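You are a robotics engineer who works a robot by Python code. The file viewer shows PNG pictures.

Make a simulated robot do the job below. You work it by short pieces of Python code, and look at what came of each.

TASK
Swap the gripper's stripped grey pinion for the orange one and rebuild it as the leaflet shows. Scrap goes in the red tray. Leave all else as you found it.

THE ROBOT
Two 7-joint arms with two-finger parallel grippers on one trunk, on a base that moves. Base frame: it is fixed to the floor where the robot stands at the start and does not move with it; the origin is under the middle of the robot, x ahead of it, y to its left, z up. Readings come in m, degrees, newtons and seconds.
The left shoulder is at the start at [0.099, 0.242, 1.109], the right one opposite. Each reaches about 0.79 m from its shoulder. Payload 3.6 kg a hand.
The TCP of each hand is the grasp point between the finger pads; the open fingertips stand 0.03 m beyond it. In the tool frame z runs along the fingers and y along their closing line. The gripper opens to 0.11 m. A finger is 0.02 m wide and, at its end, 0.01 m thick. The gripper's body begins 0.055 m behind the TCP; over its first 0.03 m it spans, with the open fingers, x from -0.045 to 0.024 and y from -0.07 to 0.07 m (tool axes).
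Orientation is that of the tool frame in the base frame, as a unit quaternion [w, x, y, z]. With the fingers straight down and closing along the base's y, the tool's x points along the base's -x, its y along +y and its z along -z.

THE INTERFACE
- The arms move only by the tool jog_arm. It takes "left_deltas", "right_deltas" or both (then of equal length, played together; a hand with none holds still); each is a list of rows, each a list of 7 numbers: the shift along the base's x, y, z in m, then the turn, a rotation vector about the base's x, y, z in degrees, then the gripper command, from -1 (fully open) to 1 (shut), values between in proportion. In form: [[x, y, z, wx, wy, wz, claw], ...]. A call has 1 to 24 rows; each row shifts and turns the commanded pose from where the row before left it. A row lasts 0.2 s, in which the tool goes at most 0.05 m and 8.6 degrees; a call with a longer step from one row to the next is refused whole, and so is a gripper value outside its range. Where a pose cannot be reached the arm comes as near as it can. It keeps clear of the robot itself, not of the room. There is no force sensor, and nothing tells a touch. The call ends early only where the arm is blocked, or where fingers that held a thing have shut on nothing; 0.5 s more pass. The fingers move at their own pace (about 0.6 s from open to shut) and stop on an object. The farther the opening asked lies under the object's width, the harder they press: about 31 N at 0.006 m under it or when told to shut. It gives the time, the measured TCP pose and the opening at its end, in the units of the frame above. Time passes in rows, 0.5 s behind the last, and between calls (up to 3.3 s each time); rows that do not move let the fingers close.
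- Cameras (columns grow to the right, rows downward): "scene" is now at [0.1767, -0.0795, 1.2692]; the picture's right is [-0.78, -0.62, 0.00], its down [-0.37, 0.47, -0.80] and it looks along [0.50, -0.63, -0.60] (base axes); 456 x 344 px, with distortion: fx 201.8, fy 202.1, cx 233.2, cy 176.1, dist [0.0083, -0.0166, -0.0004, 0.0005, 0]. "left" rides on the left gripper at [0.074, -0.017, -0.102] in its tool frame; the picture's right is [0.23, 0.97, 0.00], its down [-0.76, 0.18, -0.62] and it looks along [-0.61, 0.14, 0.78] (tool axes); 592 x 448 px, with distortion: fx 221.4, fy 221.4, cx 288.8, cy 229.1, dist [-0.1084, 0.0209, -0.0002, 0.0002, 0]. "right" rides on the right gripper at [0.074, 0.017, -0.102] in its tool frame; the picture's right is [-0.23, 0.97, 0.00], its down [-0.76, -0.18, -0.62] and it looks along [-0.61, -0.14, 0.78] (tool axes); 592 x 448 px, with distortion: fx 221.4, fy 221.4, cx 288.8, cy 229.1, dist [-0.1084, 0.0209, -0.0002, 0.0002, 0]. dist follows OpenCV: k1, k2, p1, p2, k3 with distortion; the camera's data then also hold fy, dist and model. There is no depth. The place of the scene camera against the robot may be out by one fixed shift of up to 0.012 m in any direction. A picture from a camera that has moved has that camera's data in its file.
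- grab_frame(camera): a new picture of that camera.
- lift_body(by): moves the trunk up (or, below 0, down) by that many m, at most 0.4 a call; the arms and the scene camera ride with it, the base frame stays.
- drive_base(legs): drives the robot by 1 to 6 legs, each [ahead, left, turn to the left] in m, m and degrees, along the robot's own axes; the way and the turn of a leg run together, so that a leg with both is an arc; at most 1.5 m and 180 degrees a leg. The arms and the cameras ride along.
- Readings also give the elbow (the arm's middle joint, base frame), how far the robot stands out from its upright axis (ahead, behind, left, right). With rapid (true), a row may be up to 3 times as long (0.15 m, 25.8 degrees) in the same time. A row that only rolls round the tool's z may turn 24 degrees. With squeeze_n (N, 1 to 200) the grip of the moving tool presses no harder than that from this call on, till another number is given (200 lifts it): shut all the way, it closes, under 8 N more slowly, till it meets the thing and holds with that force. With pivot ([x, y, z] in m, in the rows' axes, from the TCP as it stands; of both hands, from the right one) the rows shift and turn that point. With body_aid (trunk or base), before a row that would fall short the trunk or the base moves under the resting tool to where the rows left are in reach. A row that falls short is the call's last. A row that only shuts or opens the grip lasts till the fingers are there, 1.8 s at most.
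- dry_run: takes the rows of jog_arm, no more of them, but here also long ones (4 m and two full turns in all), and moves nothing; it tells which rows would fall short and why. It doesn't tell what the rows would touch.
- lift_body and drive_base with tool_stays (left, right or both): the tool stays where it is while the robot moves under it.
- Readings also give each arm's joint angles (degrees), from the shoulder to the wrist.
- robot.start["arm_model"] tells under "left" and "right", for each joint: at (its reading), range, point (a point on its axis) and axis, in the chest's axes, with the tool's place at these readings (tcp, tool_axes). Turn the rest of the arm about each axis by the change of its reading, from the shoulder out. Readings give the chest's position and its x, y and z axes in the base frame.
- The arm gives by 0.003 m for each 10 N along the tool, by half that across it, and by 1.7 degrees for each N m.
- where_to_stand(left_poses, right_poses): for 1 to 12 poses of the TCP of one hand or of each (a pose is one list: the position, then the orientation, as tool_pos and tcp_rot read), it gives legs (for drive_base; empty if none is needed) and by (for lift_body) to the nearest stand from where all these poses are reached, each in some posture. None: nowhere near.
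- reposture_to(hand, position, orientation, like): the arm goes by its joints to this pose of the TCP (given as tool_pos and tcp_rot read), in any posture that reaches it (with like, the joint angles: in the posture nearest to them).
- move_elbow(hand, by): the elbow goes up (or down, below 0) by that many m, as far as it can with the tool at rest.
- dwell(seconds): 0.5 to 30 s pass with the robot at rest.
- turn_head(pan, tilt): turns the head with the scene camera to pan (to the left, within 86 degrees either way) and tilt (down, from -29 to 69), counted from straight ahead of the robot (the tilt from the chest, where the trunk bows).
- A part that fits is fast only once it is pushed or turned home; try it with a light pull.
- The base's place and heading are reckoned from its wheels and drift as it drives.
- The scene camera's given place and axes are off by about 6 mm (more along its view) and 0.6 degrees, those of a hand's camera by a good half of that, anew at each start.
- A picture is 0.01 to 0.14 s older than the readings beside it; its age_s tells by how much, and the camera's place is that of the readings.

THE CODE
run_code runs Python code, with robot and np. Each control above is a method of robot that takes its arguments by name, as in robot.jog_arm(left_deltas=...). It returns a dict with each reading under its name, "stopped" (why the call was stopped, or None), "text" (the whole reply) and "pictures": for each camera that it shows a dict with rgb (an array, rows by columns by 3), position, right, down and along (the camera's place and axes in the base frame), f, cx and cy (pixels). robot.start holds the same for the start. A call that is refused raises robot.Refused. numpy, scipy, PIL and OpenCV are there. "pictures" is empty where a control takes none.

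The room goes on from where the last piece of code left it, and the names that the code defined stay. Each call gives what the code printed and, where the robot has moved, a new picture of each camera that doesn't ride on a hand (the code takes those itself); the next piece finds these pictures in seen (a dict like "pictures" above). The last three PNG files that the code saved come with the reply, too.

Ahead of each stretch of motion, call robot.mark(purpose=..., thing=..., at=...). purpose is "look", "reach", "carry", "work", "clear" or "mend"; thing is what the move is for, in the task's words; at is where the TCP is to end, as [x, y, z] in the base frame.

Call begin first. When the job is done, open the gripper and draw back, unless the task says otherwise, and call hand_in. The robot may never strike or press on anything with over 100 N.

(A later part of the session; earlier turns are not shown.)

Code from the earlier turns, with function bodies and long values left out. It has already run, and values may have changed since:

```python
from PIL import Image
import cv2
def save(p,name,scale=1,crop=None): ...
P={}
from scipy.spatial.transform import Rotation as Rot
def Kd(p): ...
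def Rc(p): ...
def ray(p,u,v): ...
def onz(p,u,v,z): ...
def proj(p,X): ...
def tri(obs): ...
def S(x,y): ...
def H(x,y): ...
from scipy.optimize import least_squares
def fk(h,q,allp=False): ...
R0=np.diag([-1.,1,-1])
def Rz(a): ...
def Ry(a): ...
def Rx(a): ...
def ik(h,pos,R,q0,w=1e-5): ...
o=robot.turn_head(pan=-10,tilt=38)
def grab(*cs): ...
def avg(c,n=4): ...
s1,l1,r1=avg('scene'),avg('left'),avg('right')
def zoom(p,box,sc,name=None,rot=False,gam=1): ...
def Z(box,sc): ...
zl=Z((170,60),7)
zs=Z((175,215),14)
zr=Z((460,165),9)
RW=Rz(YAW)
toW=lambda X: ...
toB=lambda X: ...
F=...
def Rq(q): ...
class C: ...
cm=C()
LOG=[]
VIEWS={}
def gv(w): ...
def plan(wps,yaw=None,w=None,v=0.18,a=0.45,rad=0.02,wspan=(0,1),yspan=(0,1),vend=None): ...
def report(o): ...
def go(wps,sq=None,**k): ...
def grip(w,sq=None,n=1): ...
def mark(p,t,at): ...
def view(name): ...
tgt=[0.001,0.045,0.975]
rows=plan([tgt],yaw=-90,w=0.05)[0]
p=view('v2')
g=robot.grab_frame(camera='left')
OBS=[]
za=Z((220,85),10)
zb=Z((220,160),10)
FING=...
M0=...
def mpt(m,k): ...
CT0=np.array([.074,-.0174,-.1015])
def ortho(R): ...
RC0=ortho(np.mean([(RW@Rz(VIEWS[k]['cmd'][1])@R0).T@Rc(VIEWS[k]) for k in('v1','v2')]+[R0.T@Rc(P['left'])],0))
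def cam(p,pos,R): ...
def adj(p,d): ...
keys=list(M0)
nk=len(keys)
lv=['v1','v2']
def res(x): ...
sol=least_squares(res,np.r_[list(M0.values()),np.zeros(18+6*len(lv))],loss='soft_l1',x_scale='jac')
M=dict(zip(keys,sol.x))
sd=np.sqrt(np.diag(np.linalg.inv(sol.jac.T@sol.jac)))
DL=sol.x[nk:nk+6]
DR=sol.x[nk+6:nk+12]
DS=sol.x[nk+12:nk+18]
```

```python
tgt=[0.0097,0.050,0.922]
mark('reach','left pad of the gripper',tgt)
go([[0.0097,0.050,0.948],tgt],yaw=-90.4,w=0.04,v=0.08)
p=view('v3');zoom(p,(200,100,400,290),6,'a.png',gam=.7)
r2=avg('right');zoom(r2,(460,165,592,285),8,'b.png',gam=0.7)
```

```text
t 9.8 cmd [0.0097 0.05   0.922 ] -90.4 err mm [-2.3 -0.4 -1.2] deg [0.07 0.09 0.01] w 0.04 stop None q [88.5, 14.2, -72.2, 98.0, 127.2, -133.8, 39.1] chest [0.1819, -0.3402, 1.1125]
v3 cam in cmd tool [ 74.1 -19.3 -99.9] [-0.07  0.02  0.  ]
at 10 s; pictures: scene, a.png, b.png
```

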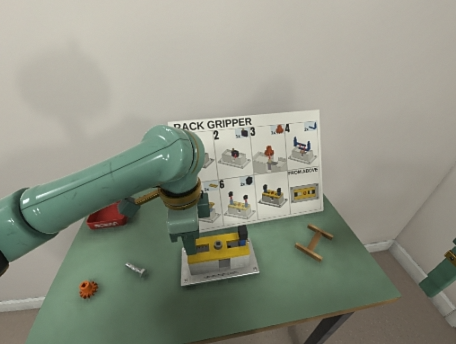

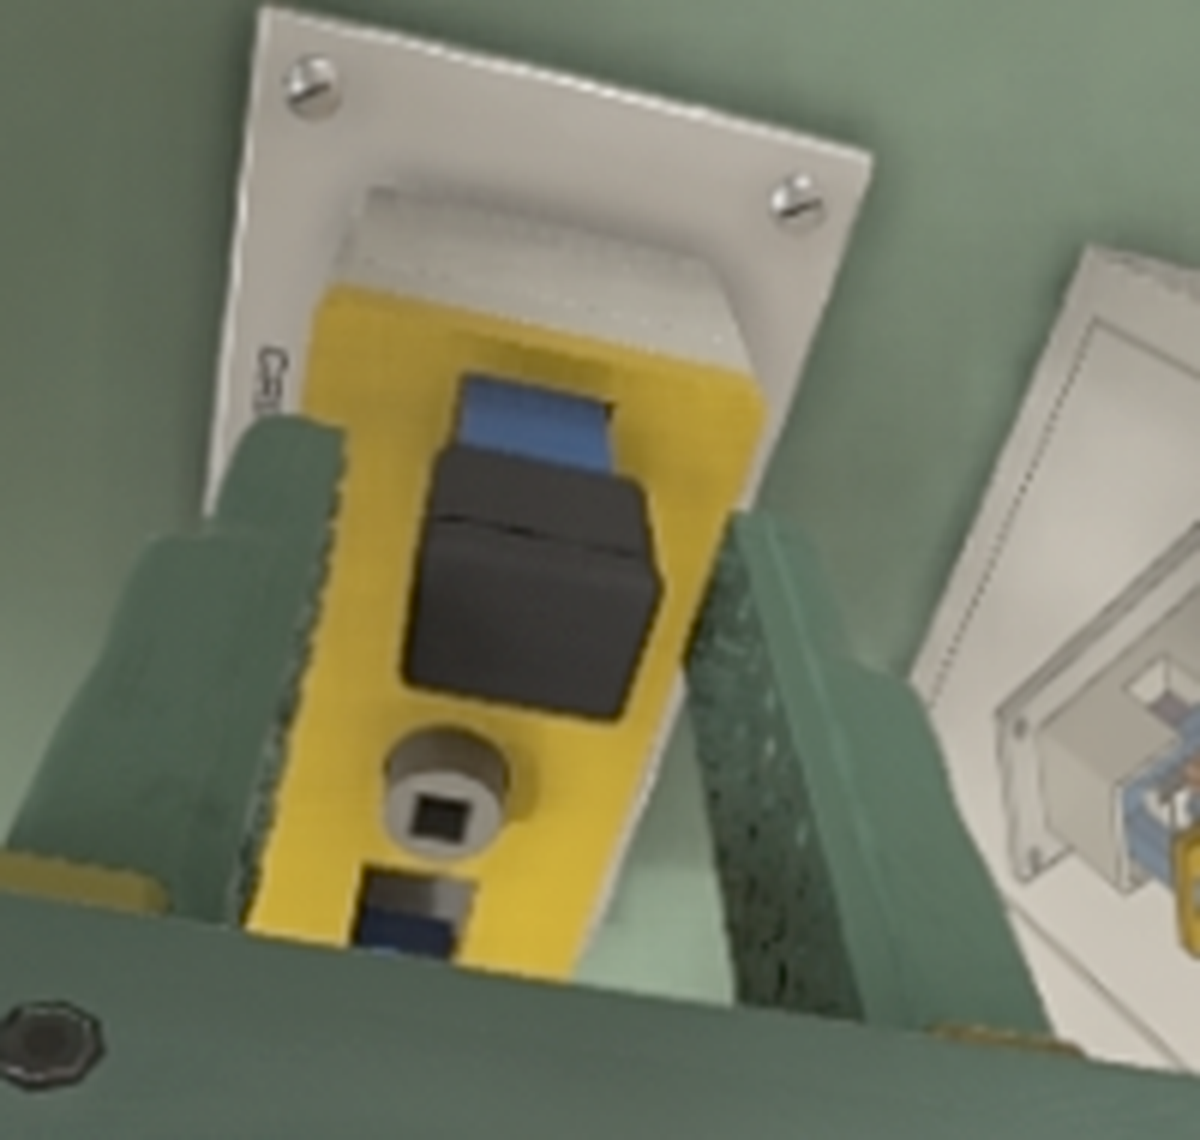

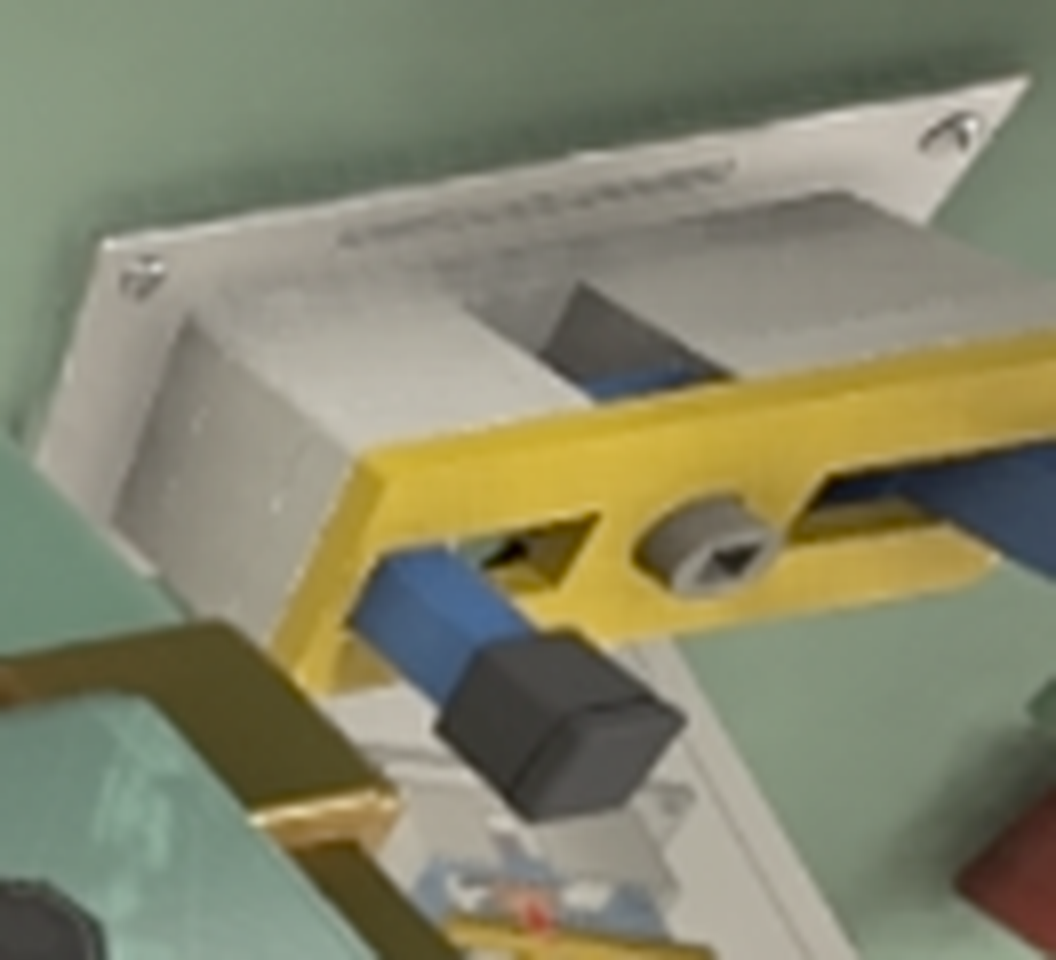

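```python
zc_=Z((200,100),6)
for k,a in dict(plLF=(262,5),plLB=(873,155),scLF=(312,87),scLB=(798,202),sLoF=(460,371),sLoB=(617,401),cvLF=(317,312),cvLB=(772,402),capLiF=(400,686),capLiB=(623,723),hub=(441,817),sRiF=(361,864),sRiB=(478,883)).items(): OBS.append(('v3',k,zc_(*a),.4))
FING+=[((1,.02),zc_(733,507)),((-1,.02),zc_(681,658)),((1,-.02),zc_(346,430))]
lv=['v1','v2','v3']
def BA():
    global sol,M,DL,DR,DS,CT
    sol=least_squares(res,np.r_[list(M0.values()),np.zeros(18+6*len(lv))],loss='soft_l1',x_scale='jac')
    M=dict(zip(keys,sol.x));sd=np.sqrt(np.diag(np.linalg.inv(sol.jac.T@sol.jac)))
    print({k:(round(float(v),4),round(float(e),4)) for (k,v),e in zip(M.items(),sd)});print(sol.x[nk:].reshape(-1,6));print(np.sqrt(np.mean(sol.fun**2)))
    DL=sol.x[nk:nk+6];DR=sol.x[nk+6:nk+12];DS=sol.x[nk+12:nk+18];CT=adj(cam(l1,CT0,RC0),DL)
    for k,d in zip(lv,sol.x[nk+18:].reshape(-1,6)):
        CAM[k]=adj(VIEWS[k],DL+d);print(k,'cmd',VIEWS[k]['cmd'],'vision',toolof(CAM[k]))
def toolof(c):
    Rt=Rc(c)@Rc(CT).T;return toW(c['position']-Rt@CT['position']),Rot.from_matrix(RW.T@Rt@R0.T).as_euler('zyx',degrees=True).round(2)
CAM={};BA()
def overlay(c,box,sc,segs,name,gam=.7,pts=()):
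    im=np.array(zoom(c,box,sc,gam=gam))
    for sg in segs:
        sg=np.array(sg);P_=np.concatenate([np.linspace(a,b,8) for a,b in zip(sg[:-1],sg[1:])])
        uv=(proj(c,toB(P_))+.5-box[:2])*sc
        cv2.polylines(im,[np.round(uv*16).astype(np.int32)],False,(255,0,255),1,cv2.LINE_AA,4)
    for q in pts:
        uv=(proj(c,toB(q))[0]+.5-box[:2])*sc;cv2.drawMarker(im,tuple(int(round(t)) for t in uv),(255,0,0),cv2.MARKER_CROSS,14)
    Image.fromarray(im).save(name)
def loop(*ks): return [mpt(M,k) for k in ks+ks[:1]]
def model(): return [loop('plLF','plLB','plRB','plRF'),loop('cvLF','cvLB','cvRB','cvRF'),loop('sLoF','sLoB','sLiB','sLiF'),loop('sRoF','sRoB','sRiB','sRiF'),loop('capLoF','capLoB','capLiB','capLiF'),loop('capRoF','capRoB','capRiB','capRiF')]
overlay(CAM['v3'],(200,90,400,290),6,model(),'a.png',pts=[mpt(M,k) for k in('scLF','scLB','hub')])
def rect(c,z,ctr,half,res=1e-4,org=None):
    # top view: up = +X, left = +Y
    xs=ctr[0]+half[0]-(np.arange(int(round(2*half[0]/res)))+.5)*res;ys=ctr[1]+half[1]-(np.arange(int(round(2*half[1]/res)))+.5)*res
    XX,YY=np.meshgrid(xs,ys,indexing='ij');uv=fproj(c,toB(np.c_[XX.ravel(),YY.ravel(),np.full(XX.size,z)])).astype(np.float32).reshape(*XX.shape,2)
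    return cv2.remap(c['rgb'],uv[...,0],uv[...,1],cv2.INTER_CUBIC)
def fproj(p,X):
    Y=(X-p['position'])@Rc(p);x=Y[:,0]/Y[:,2];y=Y[:,1]/Y[:,2];k1,k2,p1,p2,_=p['dist'];r2=x*x+y*y;g=1+k1*r2+k2*r2*r2
    return np.c_[p['f']*(x*g+2*p1*x*y+p2*(r2+2*x*x))+p['cx'],p['fy']*(y*g+p1*(r2+2*y*y)+2*p2*x*y)+p['cy']]
Image.fromarray(np.hstack([rect(CAM[k],M['zh'],(M['cx'],M['cy']),(.015,.015),.75e-4) for k in lv])).save('b.png')
```

```text
{'cx': (0.0089, 0.0005), 'cy': (-0.0057, 0.0008), 'psi': (-0.4388, 0.1605), 'px': (0.0476, 0.0004), 'py': (0.0898, 0.0007), 'zp': (0.8025, 0.0025), 'sx': (0.0383, 0.0004), 'sy': (0.0804, 0.0006), 'zs': (0.8042, 0.0024), 'vx': (0.0286, 0.0003), 'vy': (0.0672, 0.0005), 'zc': (0.8609, 0.002), 'lx': (0.0095, 0.0001), 'li': (0.0201, 0.0002), 'lo': (0.0631, 0.0004), 'zh': (0.8702, 0.002), 'ax': (0.0114, 0.0002), 'ay': (0.0088, 0.0002), 'yL': (0.0561, 0.0004), 'yR': (-0.0556, 0.0004), 'za': (0.9084, 0.0018), 'fx': (0.0097, 0.0001), 'fz': (0.0301, 0.0014), 'fw': (0.0008, 0.0002)}
[[ 0.0011  0.0036  0.0059  0.0073  0.0016  0.0069]
 [-0.003  -0.0001 -0.0005  0.0055 -0.0152 -0.001 ]
 [ 0.0035  0.0011 -0.0027  0.0071  0.0034 -0.0008]
 [ 0.001  -0.0001 -0.0002  0.0001  0.0007 -0.0025]
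 [-0.0001  0.      0.0003 -0.0002 -0.0007  0.0011]
 [ 0.0004  0.0002  0.0001  0.0003  0.0026  0.0005]]
0.97288510479532
v1 cmd (array([0.0051, 0.0225, 1.0036]), 0.0) vision (array([0.0053, 0.0233, 1.0034]), array([ 0.06,  0.03, -0.03]))
v2 cmd (array([0.001, 0.045, 0.975]), -90) vision (array([0.0003, 0.045 , 0.9745]), array([-90.03,   0.1 ,   0.04]))
v3 cmd (array([0.0097, 0.05  , 0.922 ]), -90.4) vision (array([0.0086, 0.0502, 0.9204]), array([-90.33,  -0.2 ,   0.07]))
at 10 s; pictures: a.png, b.png
```

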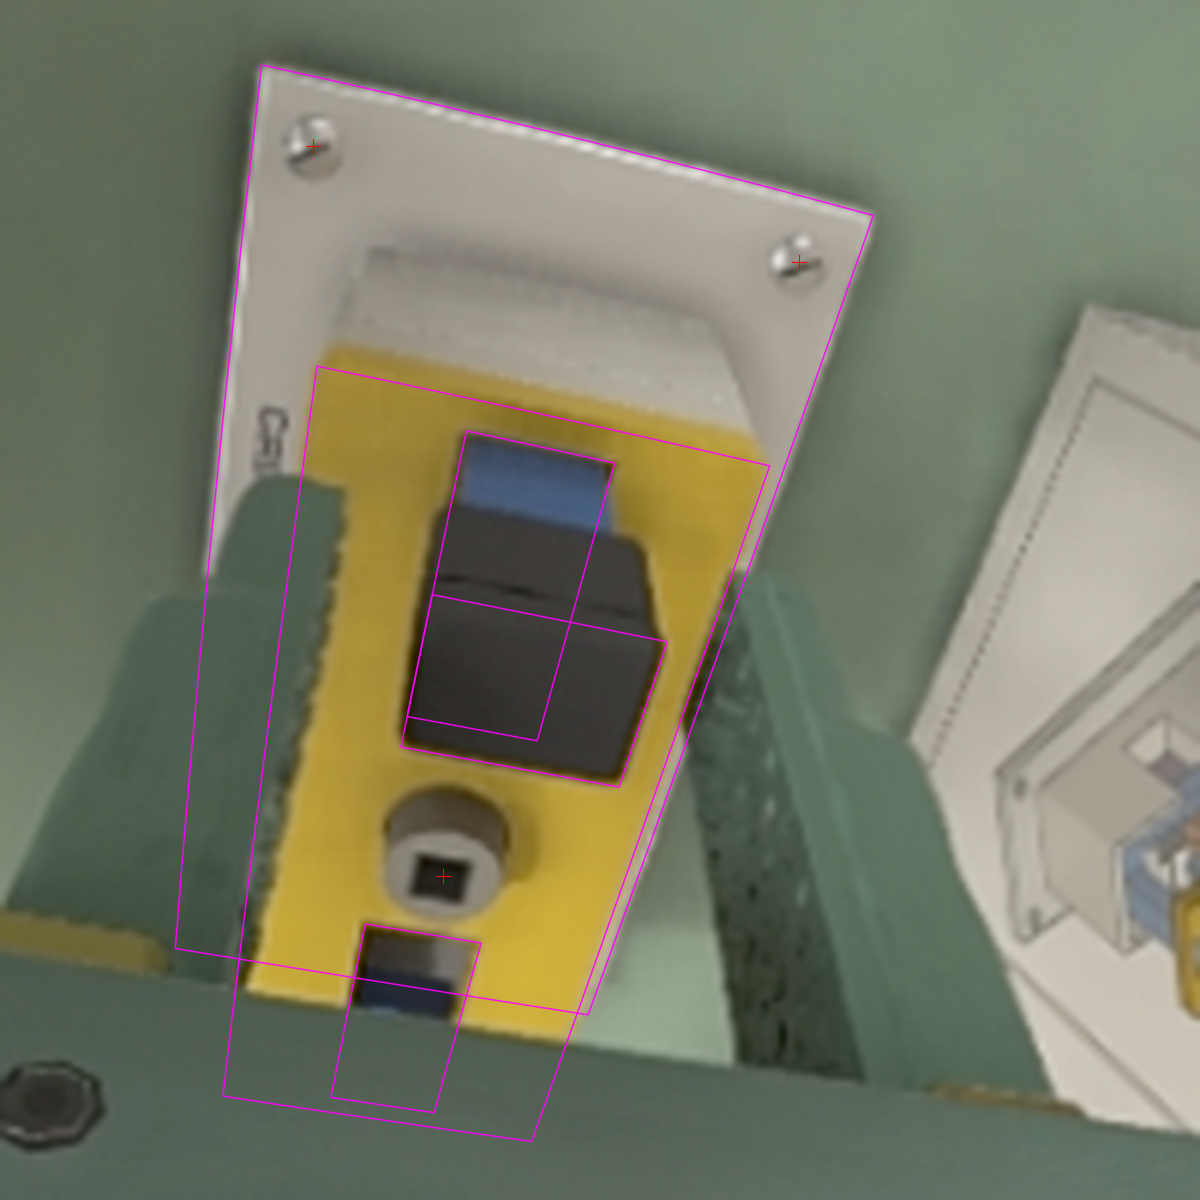

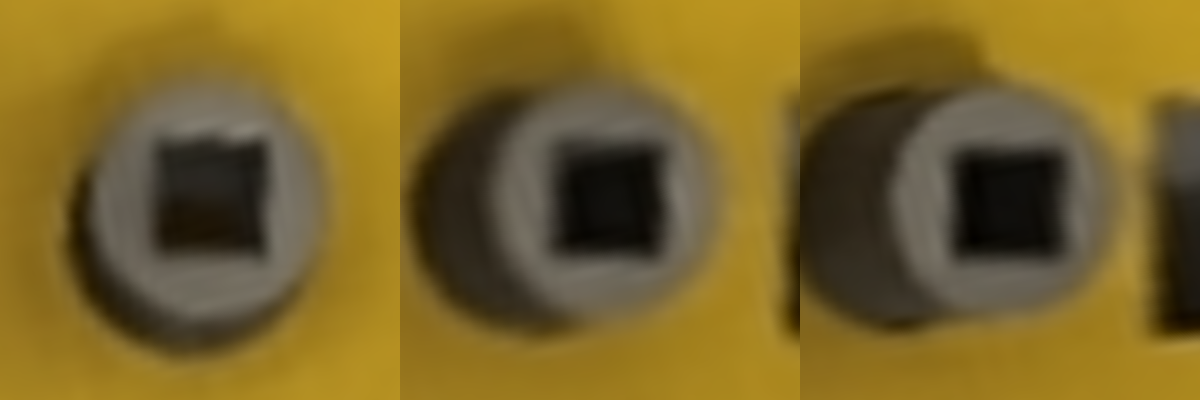

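```python
def close(d=(0,0,0),sq=None,w=0.0,n=4):
    d=np.array(d,float)
    rows=[[*map(float,RW@d),0,0,0,gv(cm.w)]] if np.any(d) else []
    o=robot.jog_arm(left_deltas=rows+[[0,0,0,0,0,0,gv(w)]],**({'squeeze_n':sq} if sq else {}));cm.p=cm.p+d;cm.w=w;report(o);return o
mark('reach','left pad of the gripper',cm.p+[.0007,0,0])
close((.0007,0,0))
p=view('capL_grip');zoom(p,(200,90,400,290),5,'a.png',gam=.7)
tgt=cm.p+[0,0,.028]
mark('work','left pad of the gripper',tgt)
go([tgt],v=0.04)
p=view('capL_up');zoom(p,(200,90,400,290),5,'b.png',gam=.7)
```

```text
t 10.5 cmd [0.0104 0.05   0.922 ] -90.4 err mm [ 0.2  0.3 -0.3] deg [0.   0.   0.01] w 0.0237 stop None q [87.4, 13.8, -71.2, 97.5, 127.1, -135.3, 39.5] chest [0.1821, -0.3394, 1.1138]
capL_grip cam in cmd tool [  73.7  -19.3 -103. ] [-0.15 -0.04  0.09]
t 12.0 cmd [0.0104 0.05   0.95  ] -90.4 err mm [-0.4 -0.2 -0.9] deg [0.07 0.09 0.01] w 0.0235 stop None q [92.4, 14.0, -72.0, 97.1, 132.0, -135.2, 40.5] chest [0.1821, -0.3395, 1.1138]
capL_up cam in cmd tool [  73.6  -18.1 -100.8] [-0.06  0.01 -0.06]
at 12 s; pictures: scene, a.png, b.png
```

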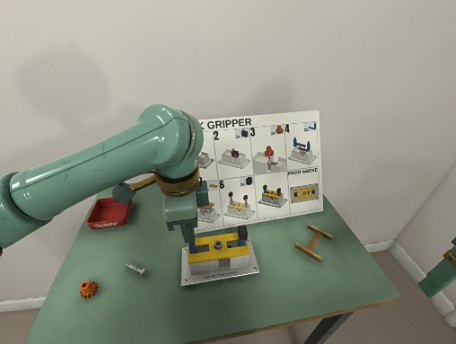

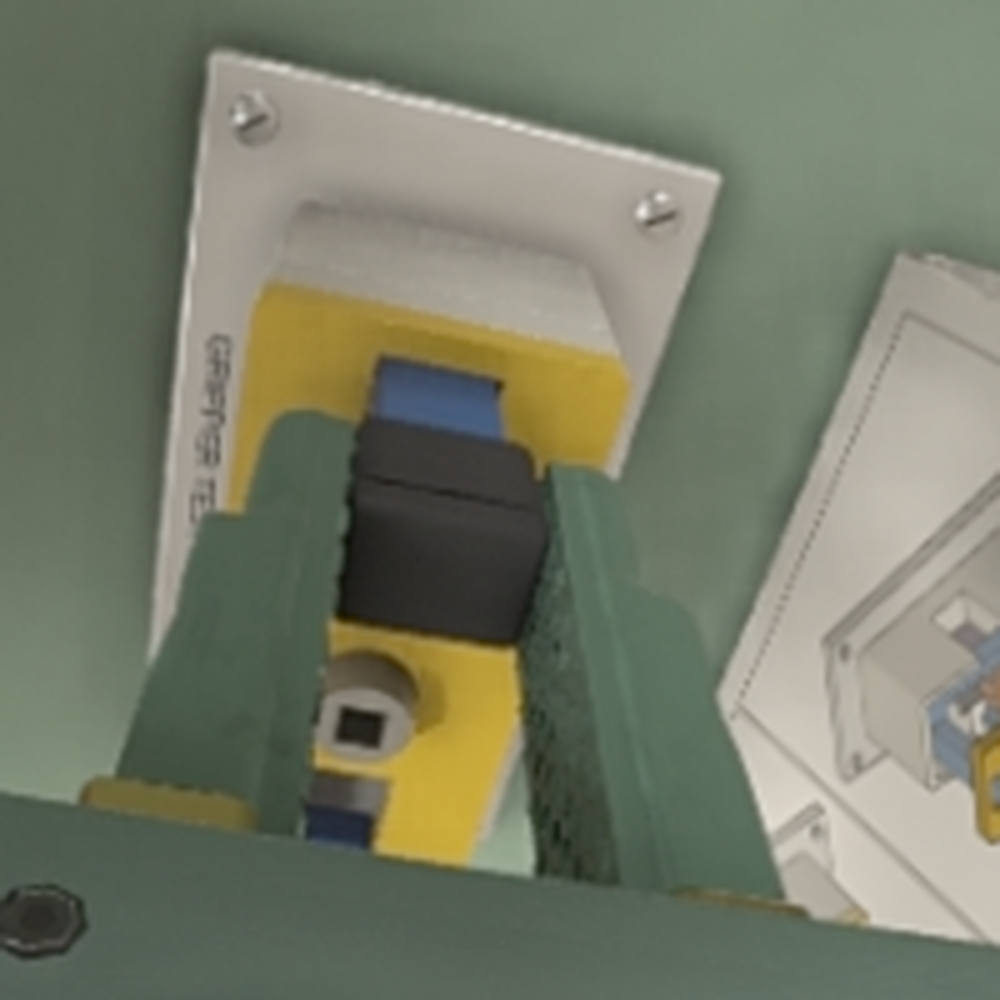

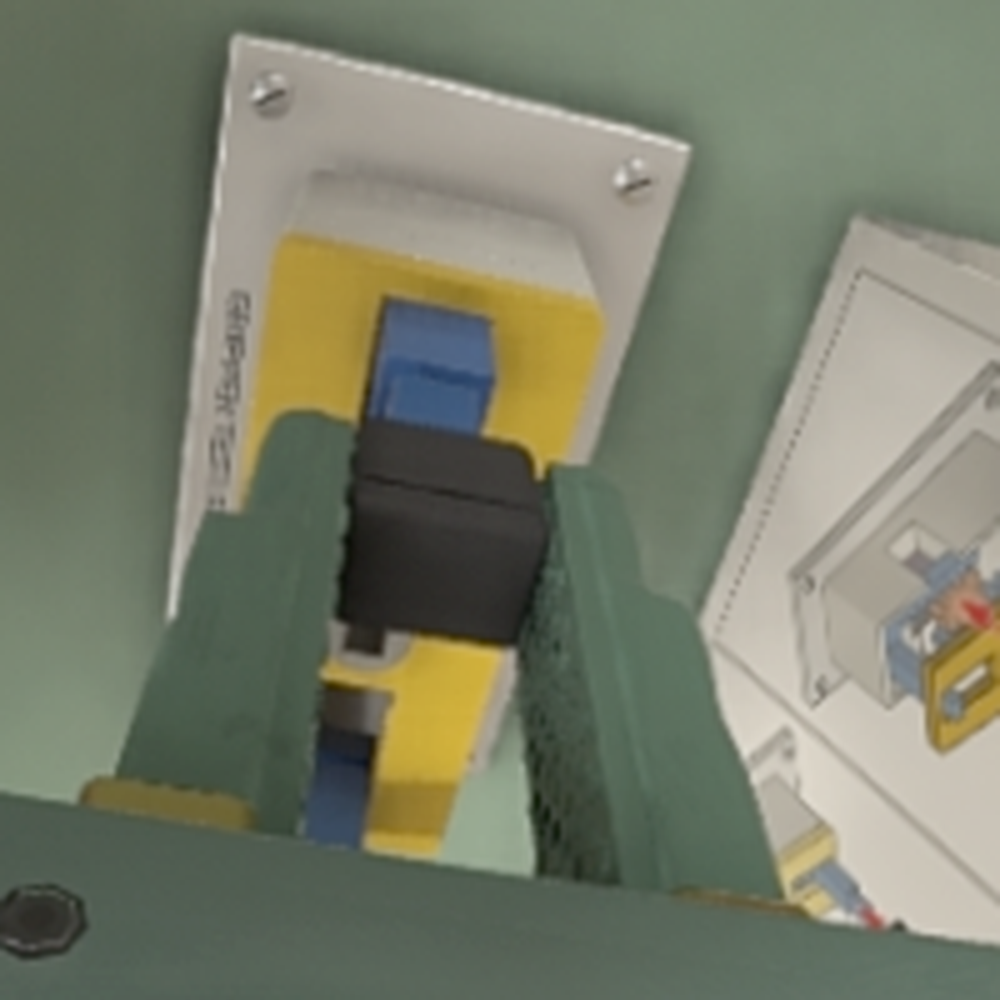

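```python
from scipy.ndimage import map_coordinates,gaussian_filter,spline_filter
from scipy.optimize import minimize
CAM['s1']=adj(s1,DS);CAM['r1']=adj(r1,DR);z2=Z((0,0),2);z3=Z((0,0),3)
def T(*a):
    X,e=tri([(CAM[k],*uv) for k,uv in a]);return toW(X),e
A=T(('v1',z2(618,393)),('v2',z2(750,253)),('v3',zc_(1088,245)));print('sheet corner',A)
B=T(('v1',z2(72,312)),('s1',z3(970,632)));print('sheet R corner',B)
D=T(('v1',z2(532,462)),('v2',z2(793,397)));print('arrow',D)
E=T(('r1',z2(1140,617)),('v2',z2(938,386)));print('5',E)
print('table corner',T(('r1',z2(548,333)),('s1',z3(1201,885))))
print('stand corner v2 at .797',toW(onz(CAM['v2'],*z2(998,321),.797)))
for z in(.79,.795,.80): print(z,'edge',[toW(onz(CAM[k],*uv,z))[:2] for k,uv in[('v1',z2(1157,177)),('v1',z2(735,2)),('v2',z2(333,100)),('v2',z2(350,400)),('r1',z2(548,333)),('r1',z2(900,271)),('s1',z3(1201,885))]])
print('Hfoot',T(('v1',z2(222,200)),('s1',z3(888,738))))
z5=Z((200,90),5)
def onp(c,uv,ax,val,W=True):
    o,r=ray(c,*uv)
    if W:o=toW(o);r=r@RW
    return o+r*(val-o[ax])/r[ax]
print('cap bottom in tool',[onp(CT,z5(440,429),0,x,False) for x in(.0085,.009,.0095)],'top inner edge',[onp(CT,z5(430,632),0,x,False) for x in(-.0085,-.009,-.0095)])
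for nm,uv,X,Y in[('capR bottom oF',zr(548,722),-.012,-.0646),('capR bottom oB',zr(490,820),.012,-.0646),('cover bottom RF',zr(402,512),-.0286,-.0672),('cover top RF',zr(437,532),-.0286,-.0672)]:
    q=Rz(M['psi'])@[X,Y,0]+[M['cx'],M['cy'],0];zz=np.linspace(.8,.92,1201);d=np.linalg.norm(fproj(CAM['r1'],toB(q+np.outer(zz,[0,0,1])))-uv,axis=1);print(nm,zz[d.argmin()],d.min())
zoom(VIEWS['v2'],(345,115,440,230),10,'a.png',rot=True,gam=.8)
zoom(s1,(175,262,265,295),14,'b.png',gam=0.8)
```

```text
sheet corner (array([0.0986, 0.0783, 0.7987]), [0.0006, 0.0008, 0.0002])
sheet R corner (array([ 0.1124, -0.3423,  0.8035]), [0.0, 0.0])
arrow (array([0.1316, 0.0208, 0.8606]), [0.0002, 0.0002])
5 (array([0.1606, 0.0641, 0.9109]), [0.0001, 0.0001])
table corner (array([-0.142 , -0.3897,  0.7897]), [0.0025, 0.0025])
stand corner v2 at .797 [0.2925 0.0855 0.797 ]
0.79 edge [array([-0.1403,  0.3851]), array([-0.1427,  0.0765]), array([-0.1445,  0.1032]), array([-0.1452, -0.086 ]), array([-0.1447, -0.3891]), array([-0.1376, -0.1423]), array([-0.1396, -0.3906])]
0.795 edge [array([-0.139 ,  0.3791]), array([-0.1415,  0.0754]), array([-0.1422,  0.1034]), array([-0.1429, -0.0825]), array([-0.1466, -0.3882]), array([-0.1396, -0.1455]), array([-0.1409, -0.3865])]
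0.8 edge [array([-0.1378,  0.3731]), array([-0.1402,  0.0743]), array([-0.1399,  0.1036]), array([-0.1406, -0.079 ]), array([-0.1485, -0.3873]), array([-0.1416, -0.1487]), array([-0.1422, -0.3823])]
Hfoot (array([ 0.0158, -0.2111,  0.7939]), [0.0008, 0.0008])
cap bottom in tool [array([ 0.0085, -0.0014,  0.0355]), array([ 0.009 , -0.0015,  0.0343]), array([ 0.0095, -0.0016,  0.0332])] top inner edge [array([-0.0085,  0.0011,  0.0137]), array([-0.009 ,  0.0013,  0.0144]), array([-0.0095,  0.0014,  0.0152])]
capR bottom oF 0.8878 0.09438225712873369
capR bottom oB 0.8871 0.9885876725254893
cover bottom RF 0.8527 1.1417943723521358
cover top RF 0.8595 0.37787174273406215
at 12 s; pictures: a.png, b.png
```

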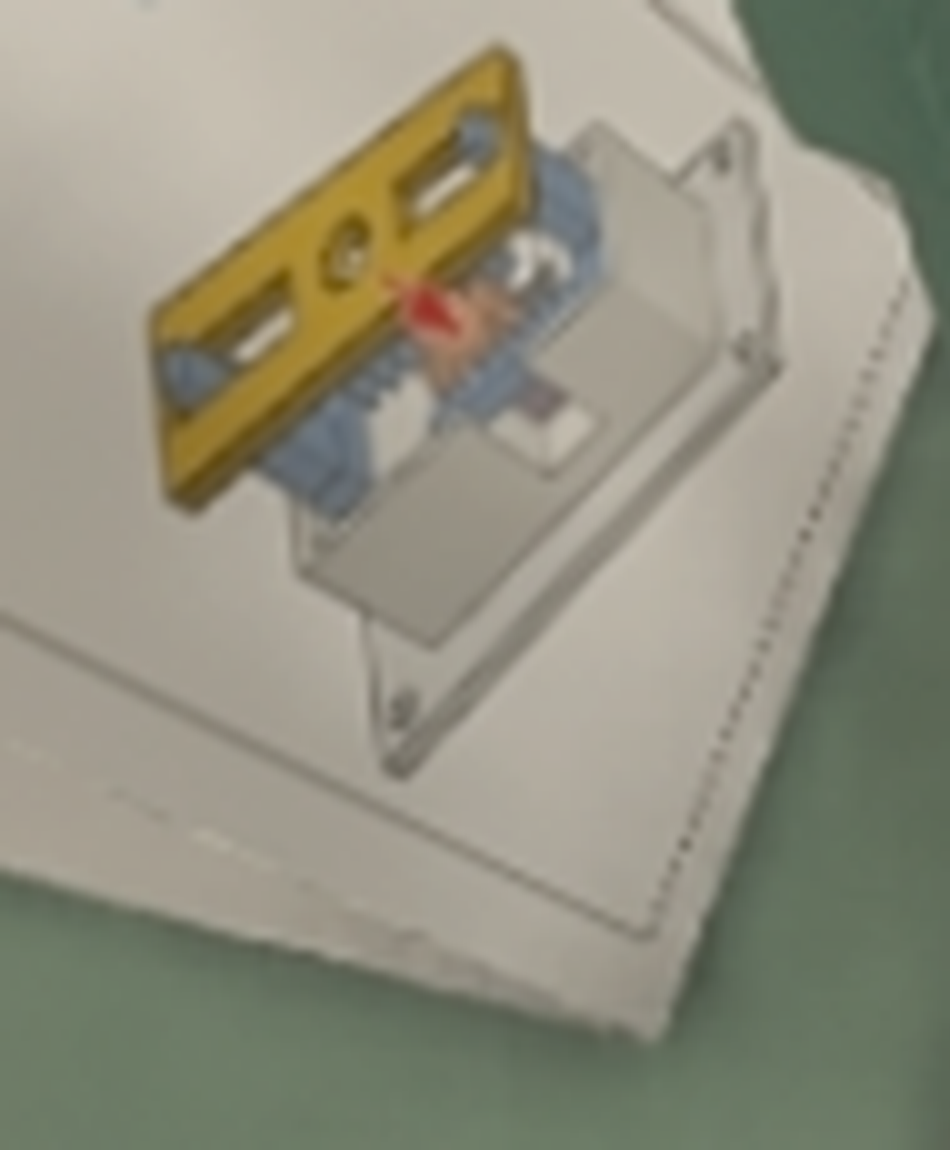

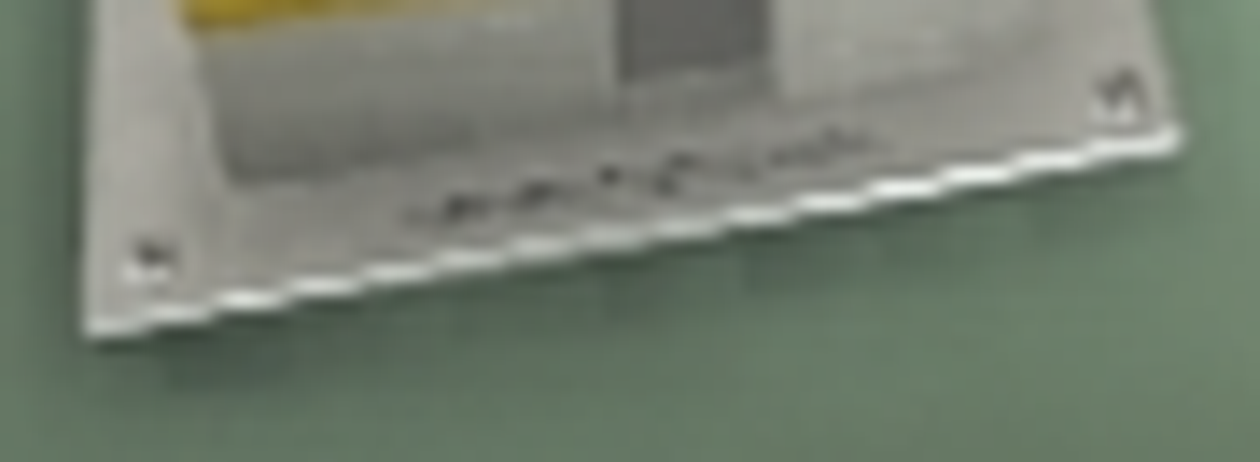

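```python
def gray(p):
    if 'g' not in p: p['g']=spline_filter(gaussian_filter(p['rgb'].astype(float)@[.3,.59,.11],.6))
    return p['g']
def samp(p,uv): return map_coordinates(gray(p),[uv[:,1],uv[:,0]],order=3,prefilter=False,mode='nearest')
gg=np.linspace(-1,1,21);GU,GV=[a.ravel() for a in np.meshgrid(gg,gg)];QB=np.linalg.qr(np.c_[np.ones(441),GU,GV])[0]
def nrm(a): a=a-QB@(QB.T@a);return a/(np.linalg.norm(a,axis=0)+1e-9)
def patch(L): return toB(L['X']+L['s']*(np.outer(GU,L['u'])+np.outer(GV,L['v'])))
def match(c,L,rng=4):
    uv=fproj(c,patch(L))
    if (toB(L['X'])-c['position'])@c['along']<0.03 or uv.min()<2 or uv[:,0].max()>589 or uv[:,1].max()>445: return None
    sh=np.array([(i,j) for i in range(-rng,rng+1) for j in range(-rng,rng+1)],float)
    a=nrm(samp(c,(uv[None]+sh[:,None]).reshape(-1,2)).reshape(len(sh),-1).T);d=sh[(L['T']@a).argmax()].copy()
    for _ in range(6):
        a=nrm(samp(c,uv+d));J=np.c_[nrm(samp(c,uv+d+[.2,0]))-a,nrm(samp(c,uv+d+[0,.2]))-a]/.2
        d+=np.clip(np.linalg.solve(J.T@J+.003*np.eye(2),J.T@(L['T']-a)),-.7,.7)
    return uv[220]+d,float(L['T']@nrm(samp(c,uv+d))),J.T@J
def mkL(c,X,u,v,s):
    L=dict(X=np.array(X),u=np.array(u,float),v=np.array(v,float),s=s);L['T']=nrm(samp(c,fproj(c,patch(L))));return L
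# leaflet plane
def lplane(x):
    u=Rz(x[1])@[0,-1,0];v=Rz(x[1])@[np.cos(np.radians(x[2])),0,np.sin(np.radians(x[2]))];return np.array([x[0],0.0783,0.7987]),u,v
def lcost(x):
    o,u,v=lplane(x);t=0
    for a,b,pairs in[(.035,.05,'123'),(.035,.085,'123'),(.06,.07,'12'),(.065,.03,'123'),(.085,.07,'12'),(.01,.01,'123')]:
        Ts=[mkL(CAM['v'+k],o+a*u+b*v,u,v,.008)['T'] for k in pairs];t-=sum(Ts[i]@Ts[i+1] for i in range(len(Ts)-1))
    return t
lp=minimize(lcost,[.0986,0,62],method='Nelder-Mead',options=dict(initial_simplex=[[.0986,0,62],[.0996,0,62],[.0986,1,62],[.0986,0,63]]));print(lp.x,lp.fun)
lo_,lu,lv_=lplane(lp.x)
LM=[]
for a,b in[(.008,.008),(.008,.05),(.008,.09),(.022,.046),(.035,.055),(.035,.085),(.045,.095),(.045,.07),(.06,.07),(.055,.045),(.06,.085),(.075,.027),(.085,.07),(.08,.05),(.095,.042),(.016,.128),(.008,.142),(.068,.115),(.09,.13)]:
    LM.append(mkL(CAM['v2'],lo_+a*lu+b*lv_,lu,lv_,.008))
def AW(x,y,z): return Rz(M['psi'])@[x,y,z]+[M['cx'],M['cy'],0]
for x,y,z,s_,k in[(-.0476,.0898,.8025,.006,'v3'),(.0476,.0898,.8025,.006,'v3'),(-.0383,.0804,.8042,.006,'v3'),(.0383,.0804,.8042,.006,'v3'),(0,.0898,.8025,.006,'v3'),(-.0476,.06,.8025,.006,'v3'),(.0476,.06,.8025,.006,'v3'),(-.043,.034,.8025,.008,'v3'),(-.044,.0,.8025,.008,'v2'),(-.043,-.085,.803,.007,'v2')]:
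    LM.append(mkL(CAM[k],AW(x,y,z),(1,0,0),(0,1,0),s_))
def track(name,verbose=False,thr=.88):
    p=VIEWS[name];gray(p);c=adj(p,DL);ms=[(i,match(c,L)) for i,L in enumerate(LM)]
    ms=[(i,m) for i,m in ms if m and m[1]>thr]
    if len(ms)<4: CAM[name]=c;print(name,'few landmarks',len(ms),toolof(c));return toolof(c)
    X=toB([LM[i]['X'] for i,m in ms]);uv=np.array([m[0] for i,m in ms]);Wt=[]
    for i,m in ms:
        w,V=np.linalg.eigh(m[2]);Wt.append((V*np.sqrt(np.maximum(w/w.max()-.04,0))).T/.15)
    Wt=np.array(Wt)
    f=lambda d:np.r_[np.einsum('nij,nj->ni',Wt,fproj(adj(c,d),X)-uv).ravel(),d[:3]/.0015,d[3:]/.002]
    s_=least_squares(f,np.zeros(6),loss='cauchy',f_scale=2,x_scale=1e-3);CAM[name]=adj(c,s_.x);t=toolof(CAM[name]);p['ms']=ms
    print(name,'n',len(ms),'rms',round(float(np.sqrt(np.mean(s_.fun**2))),2),'tool mm',(t[0]*1e3).round(2),t[1],'-cmd',((t[0]-p['cmd'][0])*1e3).round(2))
    if verbose: print([(i,round(m[1],2),s_.fun[2*j:2*j+2].round(1).tolist()) for j,(i,m) in enumerate(ms)])
    return t
for k in('v1','v2','v3','capL_grip','capL_up'): track(k,k=='capL_up')
overlay(CAM['v2'],(230,80,500,280),4,[],'a.png',pts=[L['X'] for L in LM])
print('bolt',toW(onz(CAM['v1'],*z2(781,310),.803)),toW(onz(CAM['v1'],*z2(813,364),.80)))
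```

```text
[ 0.094   2.0146 60.4422] -9.778939930473234
v1 n 20 rms 3.36 tool mm [   5.23   23.26 1003.31] [ 0.08  0.01 -0.06] -cmd [ 0.08  0.77 -0.29]
v2 n 28 rms 0.26 tool mm [  0.28  44.99 974.6 ] [-90.04   0.1    0.05] -cmd [-0.72 -0.01 -0.4 ]
v3 n 26 rms 0.3 tool mm [  8.87  50.25 920.46] [-90.37  -0.08   0.03] -cmd [-0.83  0.25 -1.54]
capL_grip n 27 rms 1.04 tool mm [ 10.14  49.82 921.03] [-90.35  -0.13   0.04] -cmd [-0.26 -0.18 -0.97]
capL_up n 28 rms 0.39 tool mm [ 10.44  50.04 948.79] [-90.36  -0.14   0.04] -cmd [ 0.04  0.04 -1.21]
[(0, 0.97, [0.2, 0.0]), (1, 0.98, [0.5, -0.1]), (2, 0.99, [0.0, -0.1]), (3, 0.99, [-0.2, 0.2]), (4, 0.98, [0.0, -0.1]), (5, 1.0, [0.1, 0.1]), (6, 1.0, [-0.3, 0.2]), (7, 0.99, [-0.1, 0.3]), (8, 0.98, [0.2, 0.2]), (9, 0.98, [0.2, -0.5]), (10, 0.99, [-0.4, 0.2]), (11, 0.99, [0.1, -0.1]), (12, 0.99, [0.2, -0.4]), (13, 0.97, [-0.2, 1.0]), (14, 0.95, [0.4, -0.6]), (15, 1.0, [0.4, -0.1]), (16, 0.99, [0.2, 0.1]), (17, 0.99, [-0.4, 0.0]), (18, 0.98, [0.9, 0.5]), (19, 0.99, [0.4, -0.3]), (20, 0.99, [-0.6, 0.2]), (21, 0.94, [0.0, -0.6]), (22, 0.96, [0.1, -0.1]), (23, 1.0, [0.0, 0.7]), (24, 0.99, [0.0, 0.4]), (25, 0.99, [0.0, -0.4]), (26, 0.97, [-0.2, 0.1]), (27, 0.94, [0.5, -1.5])]
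bolt [0.0049 0.1706 0.803 ] [0.0376 0.2173 0.8   ]
at 12 s; pictures: a.png
```

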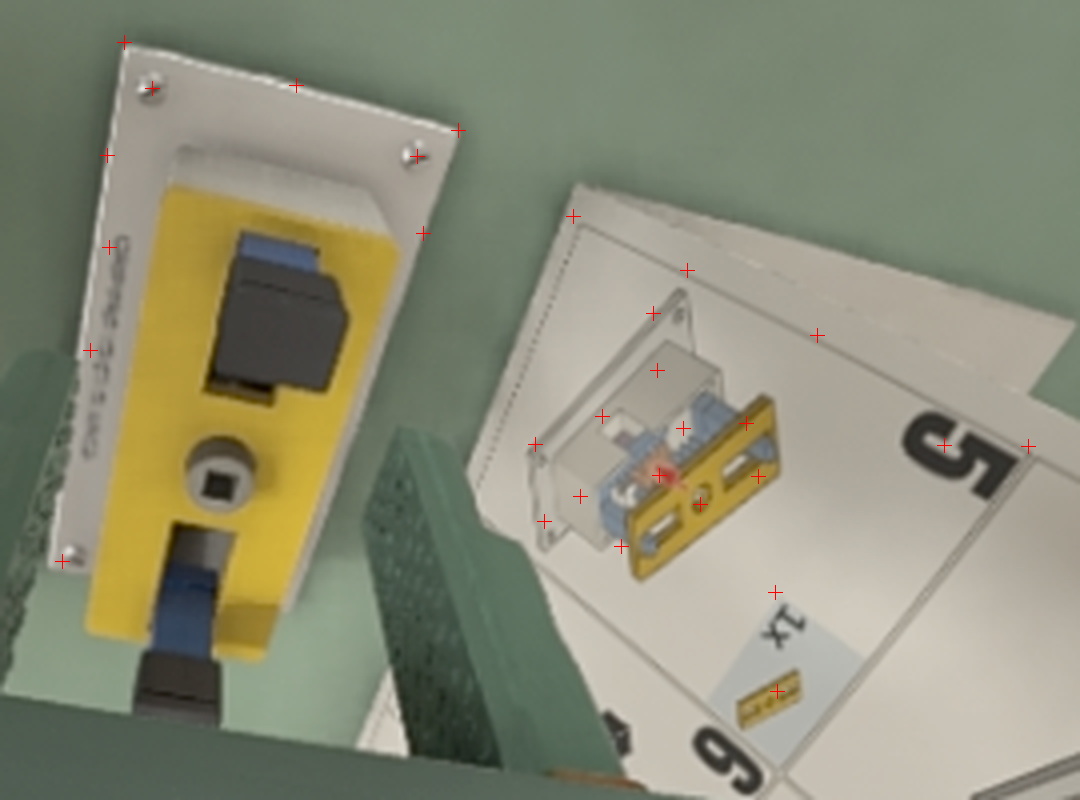

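```python
tgt=np.array([0.0104,0.124,0.831])
mark('carry','left pad of the gripper',tgt)
go([[0.0104,0.124,0.955],tgt],rad=.04)
p=view('capL_down');track('capL_down');zoom(p,(150,60,500,300),3,'a.png',gam=.7)
```

```text
t 14.0 cmd [0.0104 0.124  0.831 ] -90.4 err mm [-1.6 -0.6  2. ] deg [ 0.15 -0.38  0.1 ] w 0.0235 stop None q [69.9, 24.7, -65.1, 104.0, 111.4, -133.1, 27.6] chest [0.1825, -0.3383, 1.1134]
capL_down cam in cmd tool [  74.6  -19.8 -104.3] [-0.44  0.04 -0.  ]
capL_down few landmarks 1 (array([0.0088, 0.1247, 0.8339]), array([-90.39,  -0.44,   0.04]))
at 14 s; pictures: scene, a.png
```

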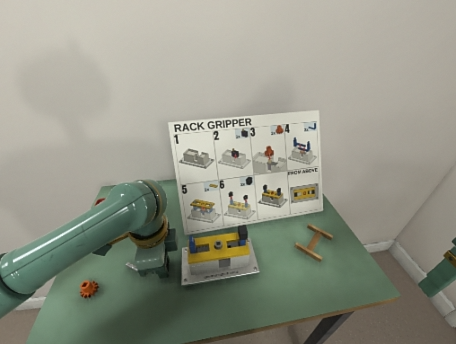

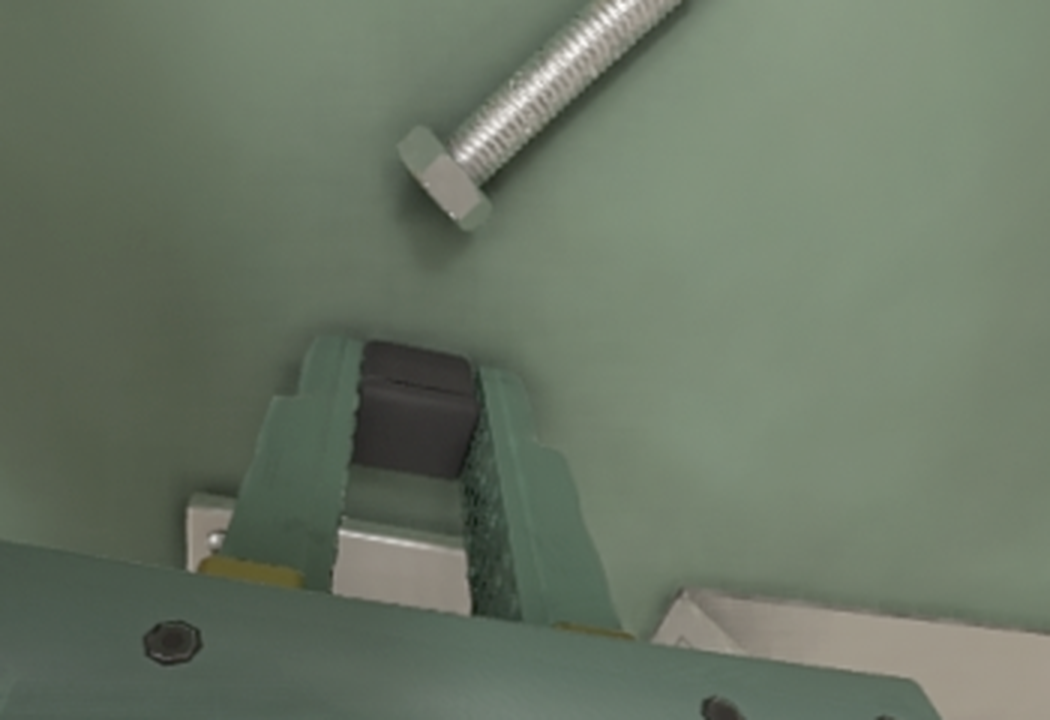

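```python
PL={'capL':np.array([0.0098,0.124,0.8343])}
mark('clear','left pad of the gripper',cm.p+[0,0,.003])
close((0,0,.003),w=0.04)
tgt=np.array([0.0095,-0.0615,0.922])
mark('reach','right pad of the gripper',tgt)
go([[0.0104,0.124,0.957],[0.0095,-0.0615,0.957],tgt],rad=.03)
p=view('capR_pre');track('capR_pre');overlay(CAM['capR_pre'],(200,90,400,290),5,model(),'a.png')
r2=avg('right');zoom(r2,(460,165,592,285),8,'b.png',gam=0.7)
```

```text
t 14.7 cmd [0.0104 0.124  0.834 ] -90.4 err mm [-2.1  0.5 -1.4] deg [0.2  0.28 0.1 ] w 0.0405 stop None q [70.3, 24.8, -65.3, 103.7, 112.2, -133.2, 27.7] chest [0.1824, -0.3396, 1.1122]
t 17.9 cmd [ 0.0095 -0.0615  0.922 ] -90.4 err mm [-0.9 -1.4  0.6] deg [0.07 0.09 0.01] w 0.0405 stop None q [89.2, -6.3, -72.5, 77.4, 121.1, -132.8, 37.8] chest [0.1819, -0.3397, 1.1143]
capR_pre cam in cmd tool [  72.9  -17.8 -102.6] [ 0.17 -0.03 -0.05]
capR_pre n 17 rms 1.27 tool mm [  9.12 -61.97 921.67] [-90.32   0.17  -0.05] -cmd [-0.38 -0.47 -0.33]
at 18 s; pictures: scene, a.png, b.png
```

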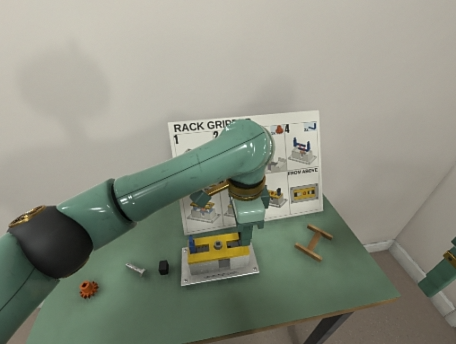

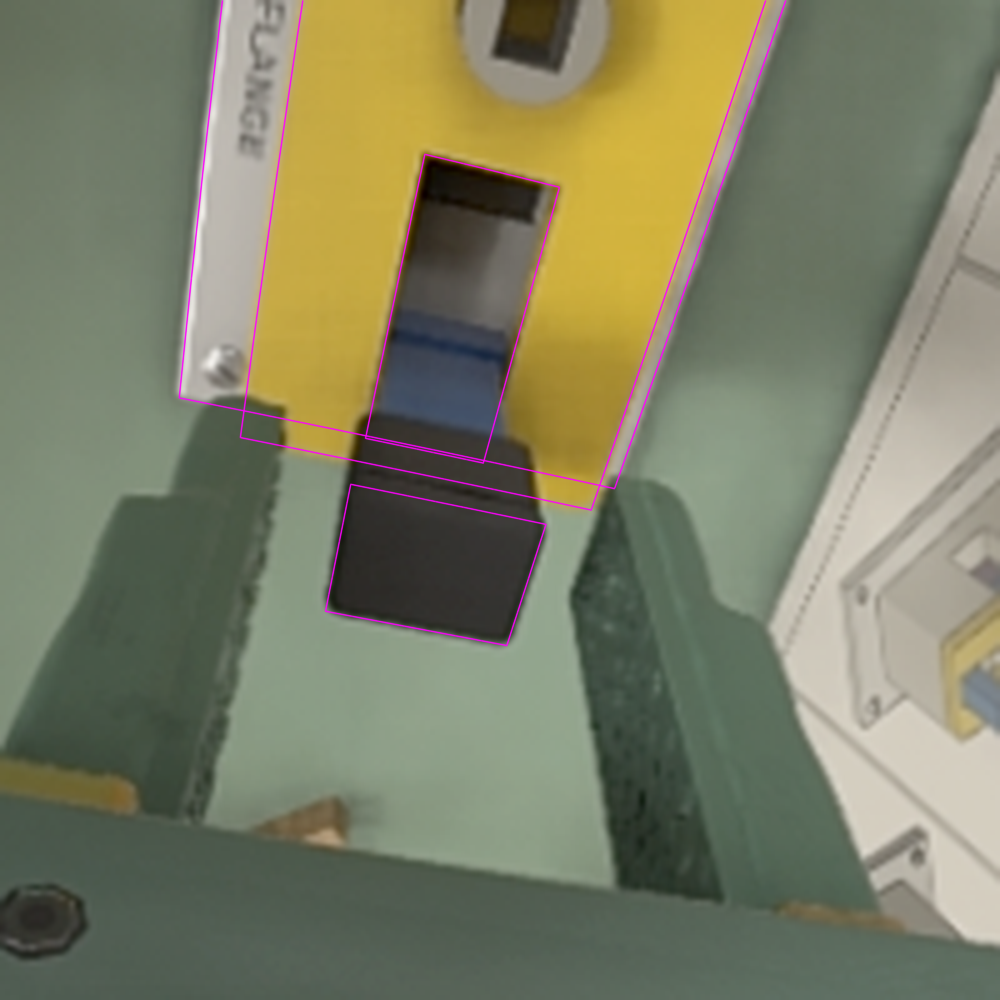

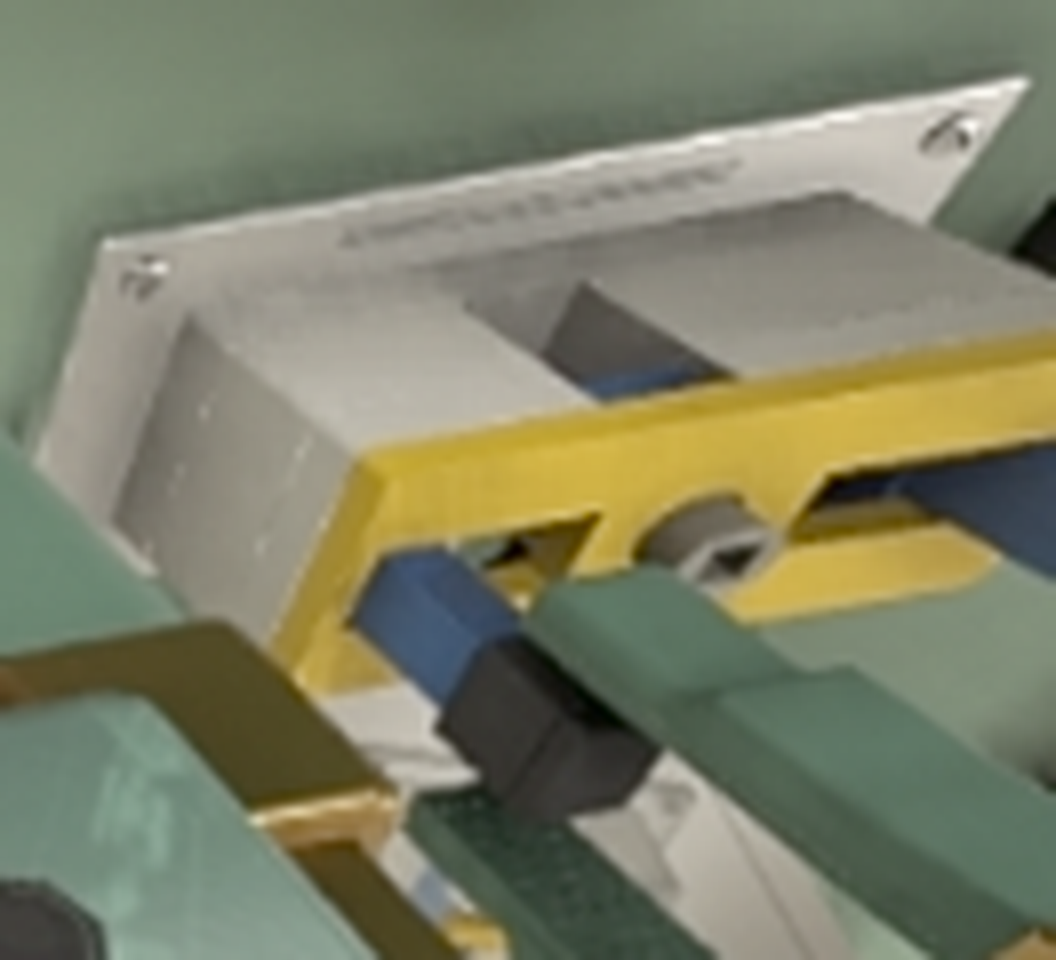

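```python
for a,b in[(.105,.008),(.12,.05),(.135,.075),(.15,.055),(.17,.03),(.16,.075),(.19,.045),(.14,.105),(.105,.14)]:
    LM.append(mkL(CAM['capR_pre'],lo_+a*lu+b*lv_,lu,lv_,.008))
for x,y,z,s_ in[(-.042,-.03,.8025,.007),(-.043,-.083,.803,.006)]: LM.append(mkL(CAM['capR_pre'],AW(x,y,z),(1,0,0),(0,1,0),s_))
close()
view('capR_grip');track('capR_grip')
tgt=cm.p+[0,0,.028]
mark('work','right pad of the gripper',tgt)
go([tgt],v=0.04)
p=view('capR_up');track('capR_up')
Image.fromarray(np.hstack([zoom(VIEWS[k],(220,70,360,270),5,gam=.7) for k in('capR_grip','capR_up')])).save('a.png')
r2=avg('right');zoom(r2,(460,185,592,305),8,'b.png',gam=0.7)
zoom(VIEWS['capR_grip'],(0,0,592,448),2,'c.png',rot=True)
```

```text
t 18.4 cmd [ 0.0095 -0.0615  0.922 ] -90.4 err mm [-0.9 -0.9  1. ] deg [-0.03  0.16  0.01] w 0.0234 stop None q [89.3, -6.3, -72.5, 77.3, 121.2, -132.8, 37.8] chest [0.1817, -0.3394, 1.1144]
capR_grip cam in cmd tool [  73.3  -17.7 -102.9] [ 0.2  -0.02 -0.04]
capR_grip n 29 rms 1.05 tool mm [  9.34 -61.66 921.91] [-90.29   0.19  -0.03] -cmd [-0.16 -0.16 -0.09]
t 19.9 cmd [ 0.0095 -0.0615  0.95  ] -90.4 err mm [-0.7  0.4  1.3] deg [0.07 0.09 0.01] w 0.0234 stop None q [93.7, -6.2, -72.7, 77.1, 126.3, -133.7, 39.3] chest [0.1819, -0.3396, 1.1144]
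capR_up cam in cmd tool [  74.   -17.2 -101.9] [ 0.01 -0.08  0.  ]
capR_up n 30 rms 0.81 tool mm [  9.73 -61.16 949.48] [-90.29   0.08  -0.04] -cmd [ 0.23  0.34 -0.52]
at 20 s; pictures: scene, a.png, b.png, c.png
```

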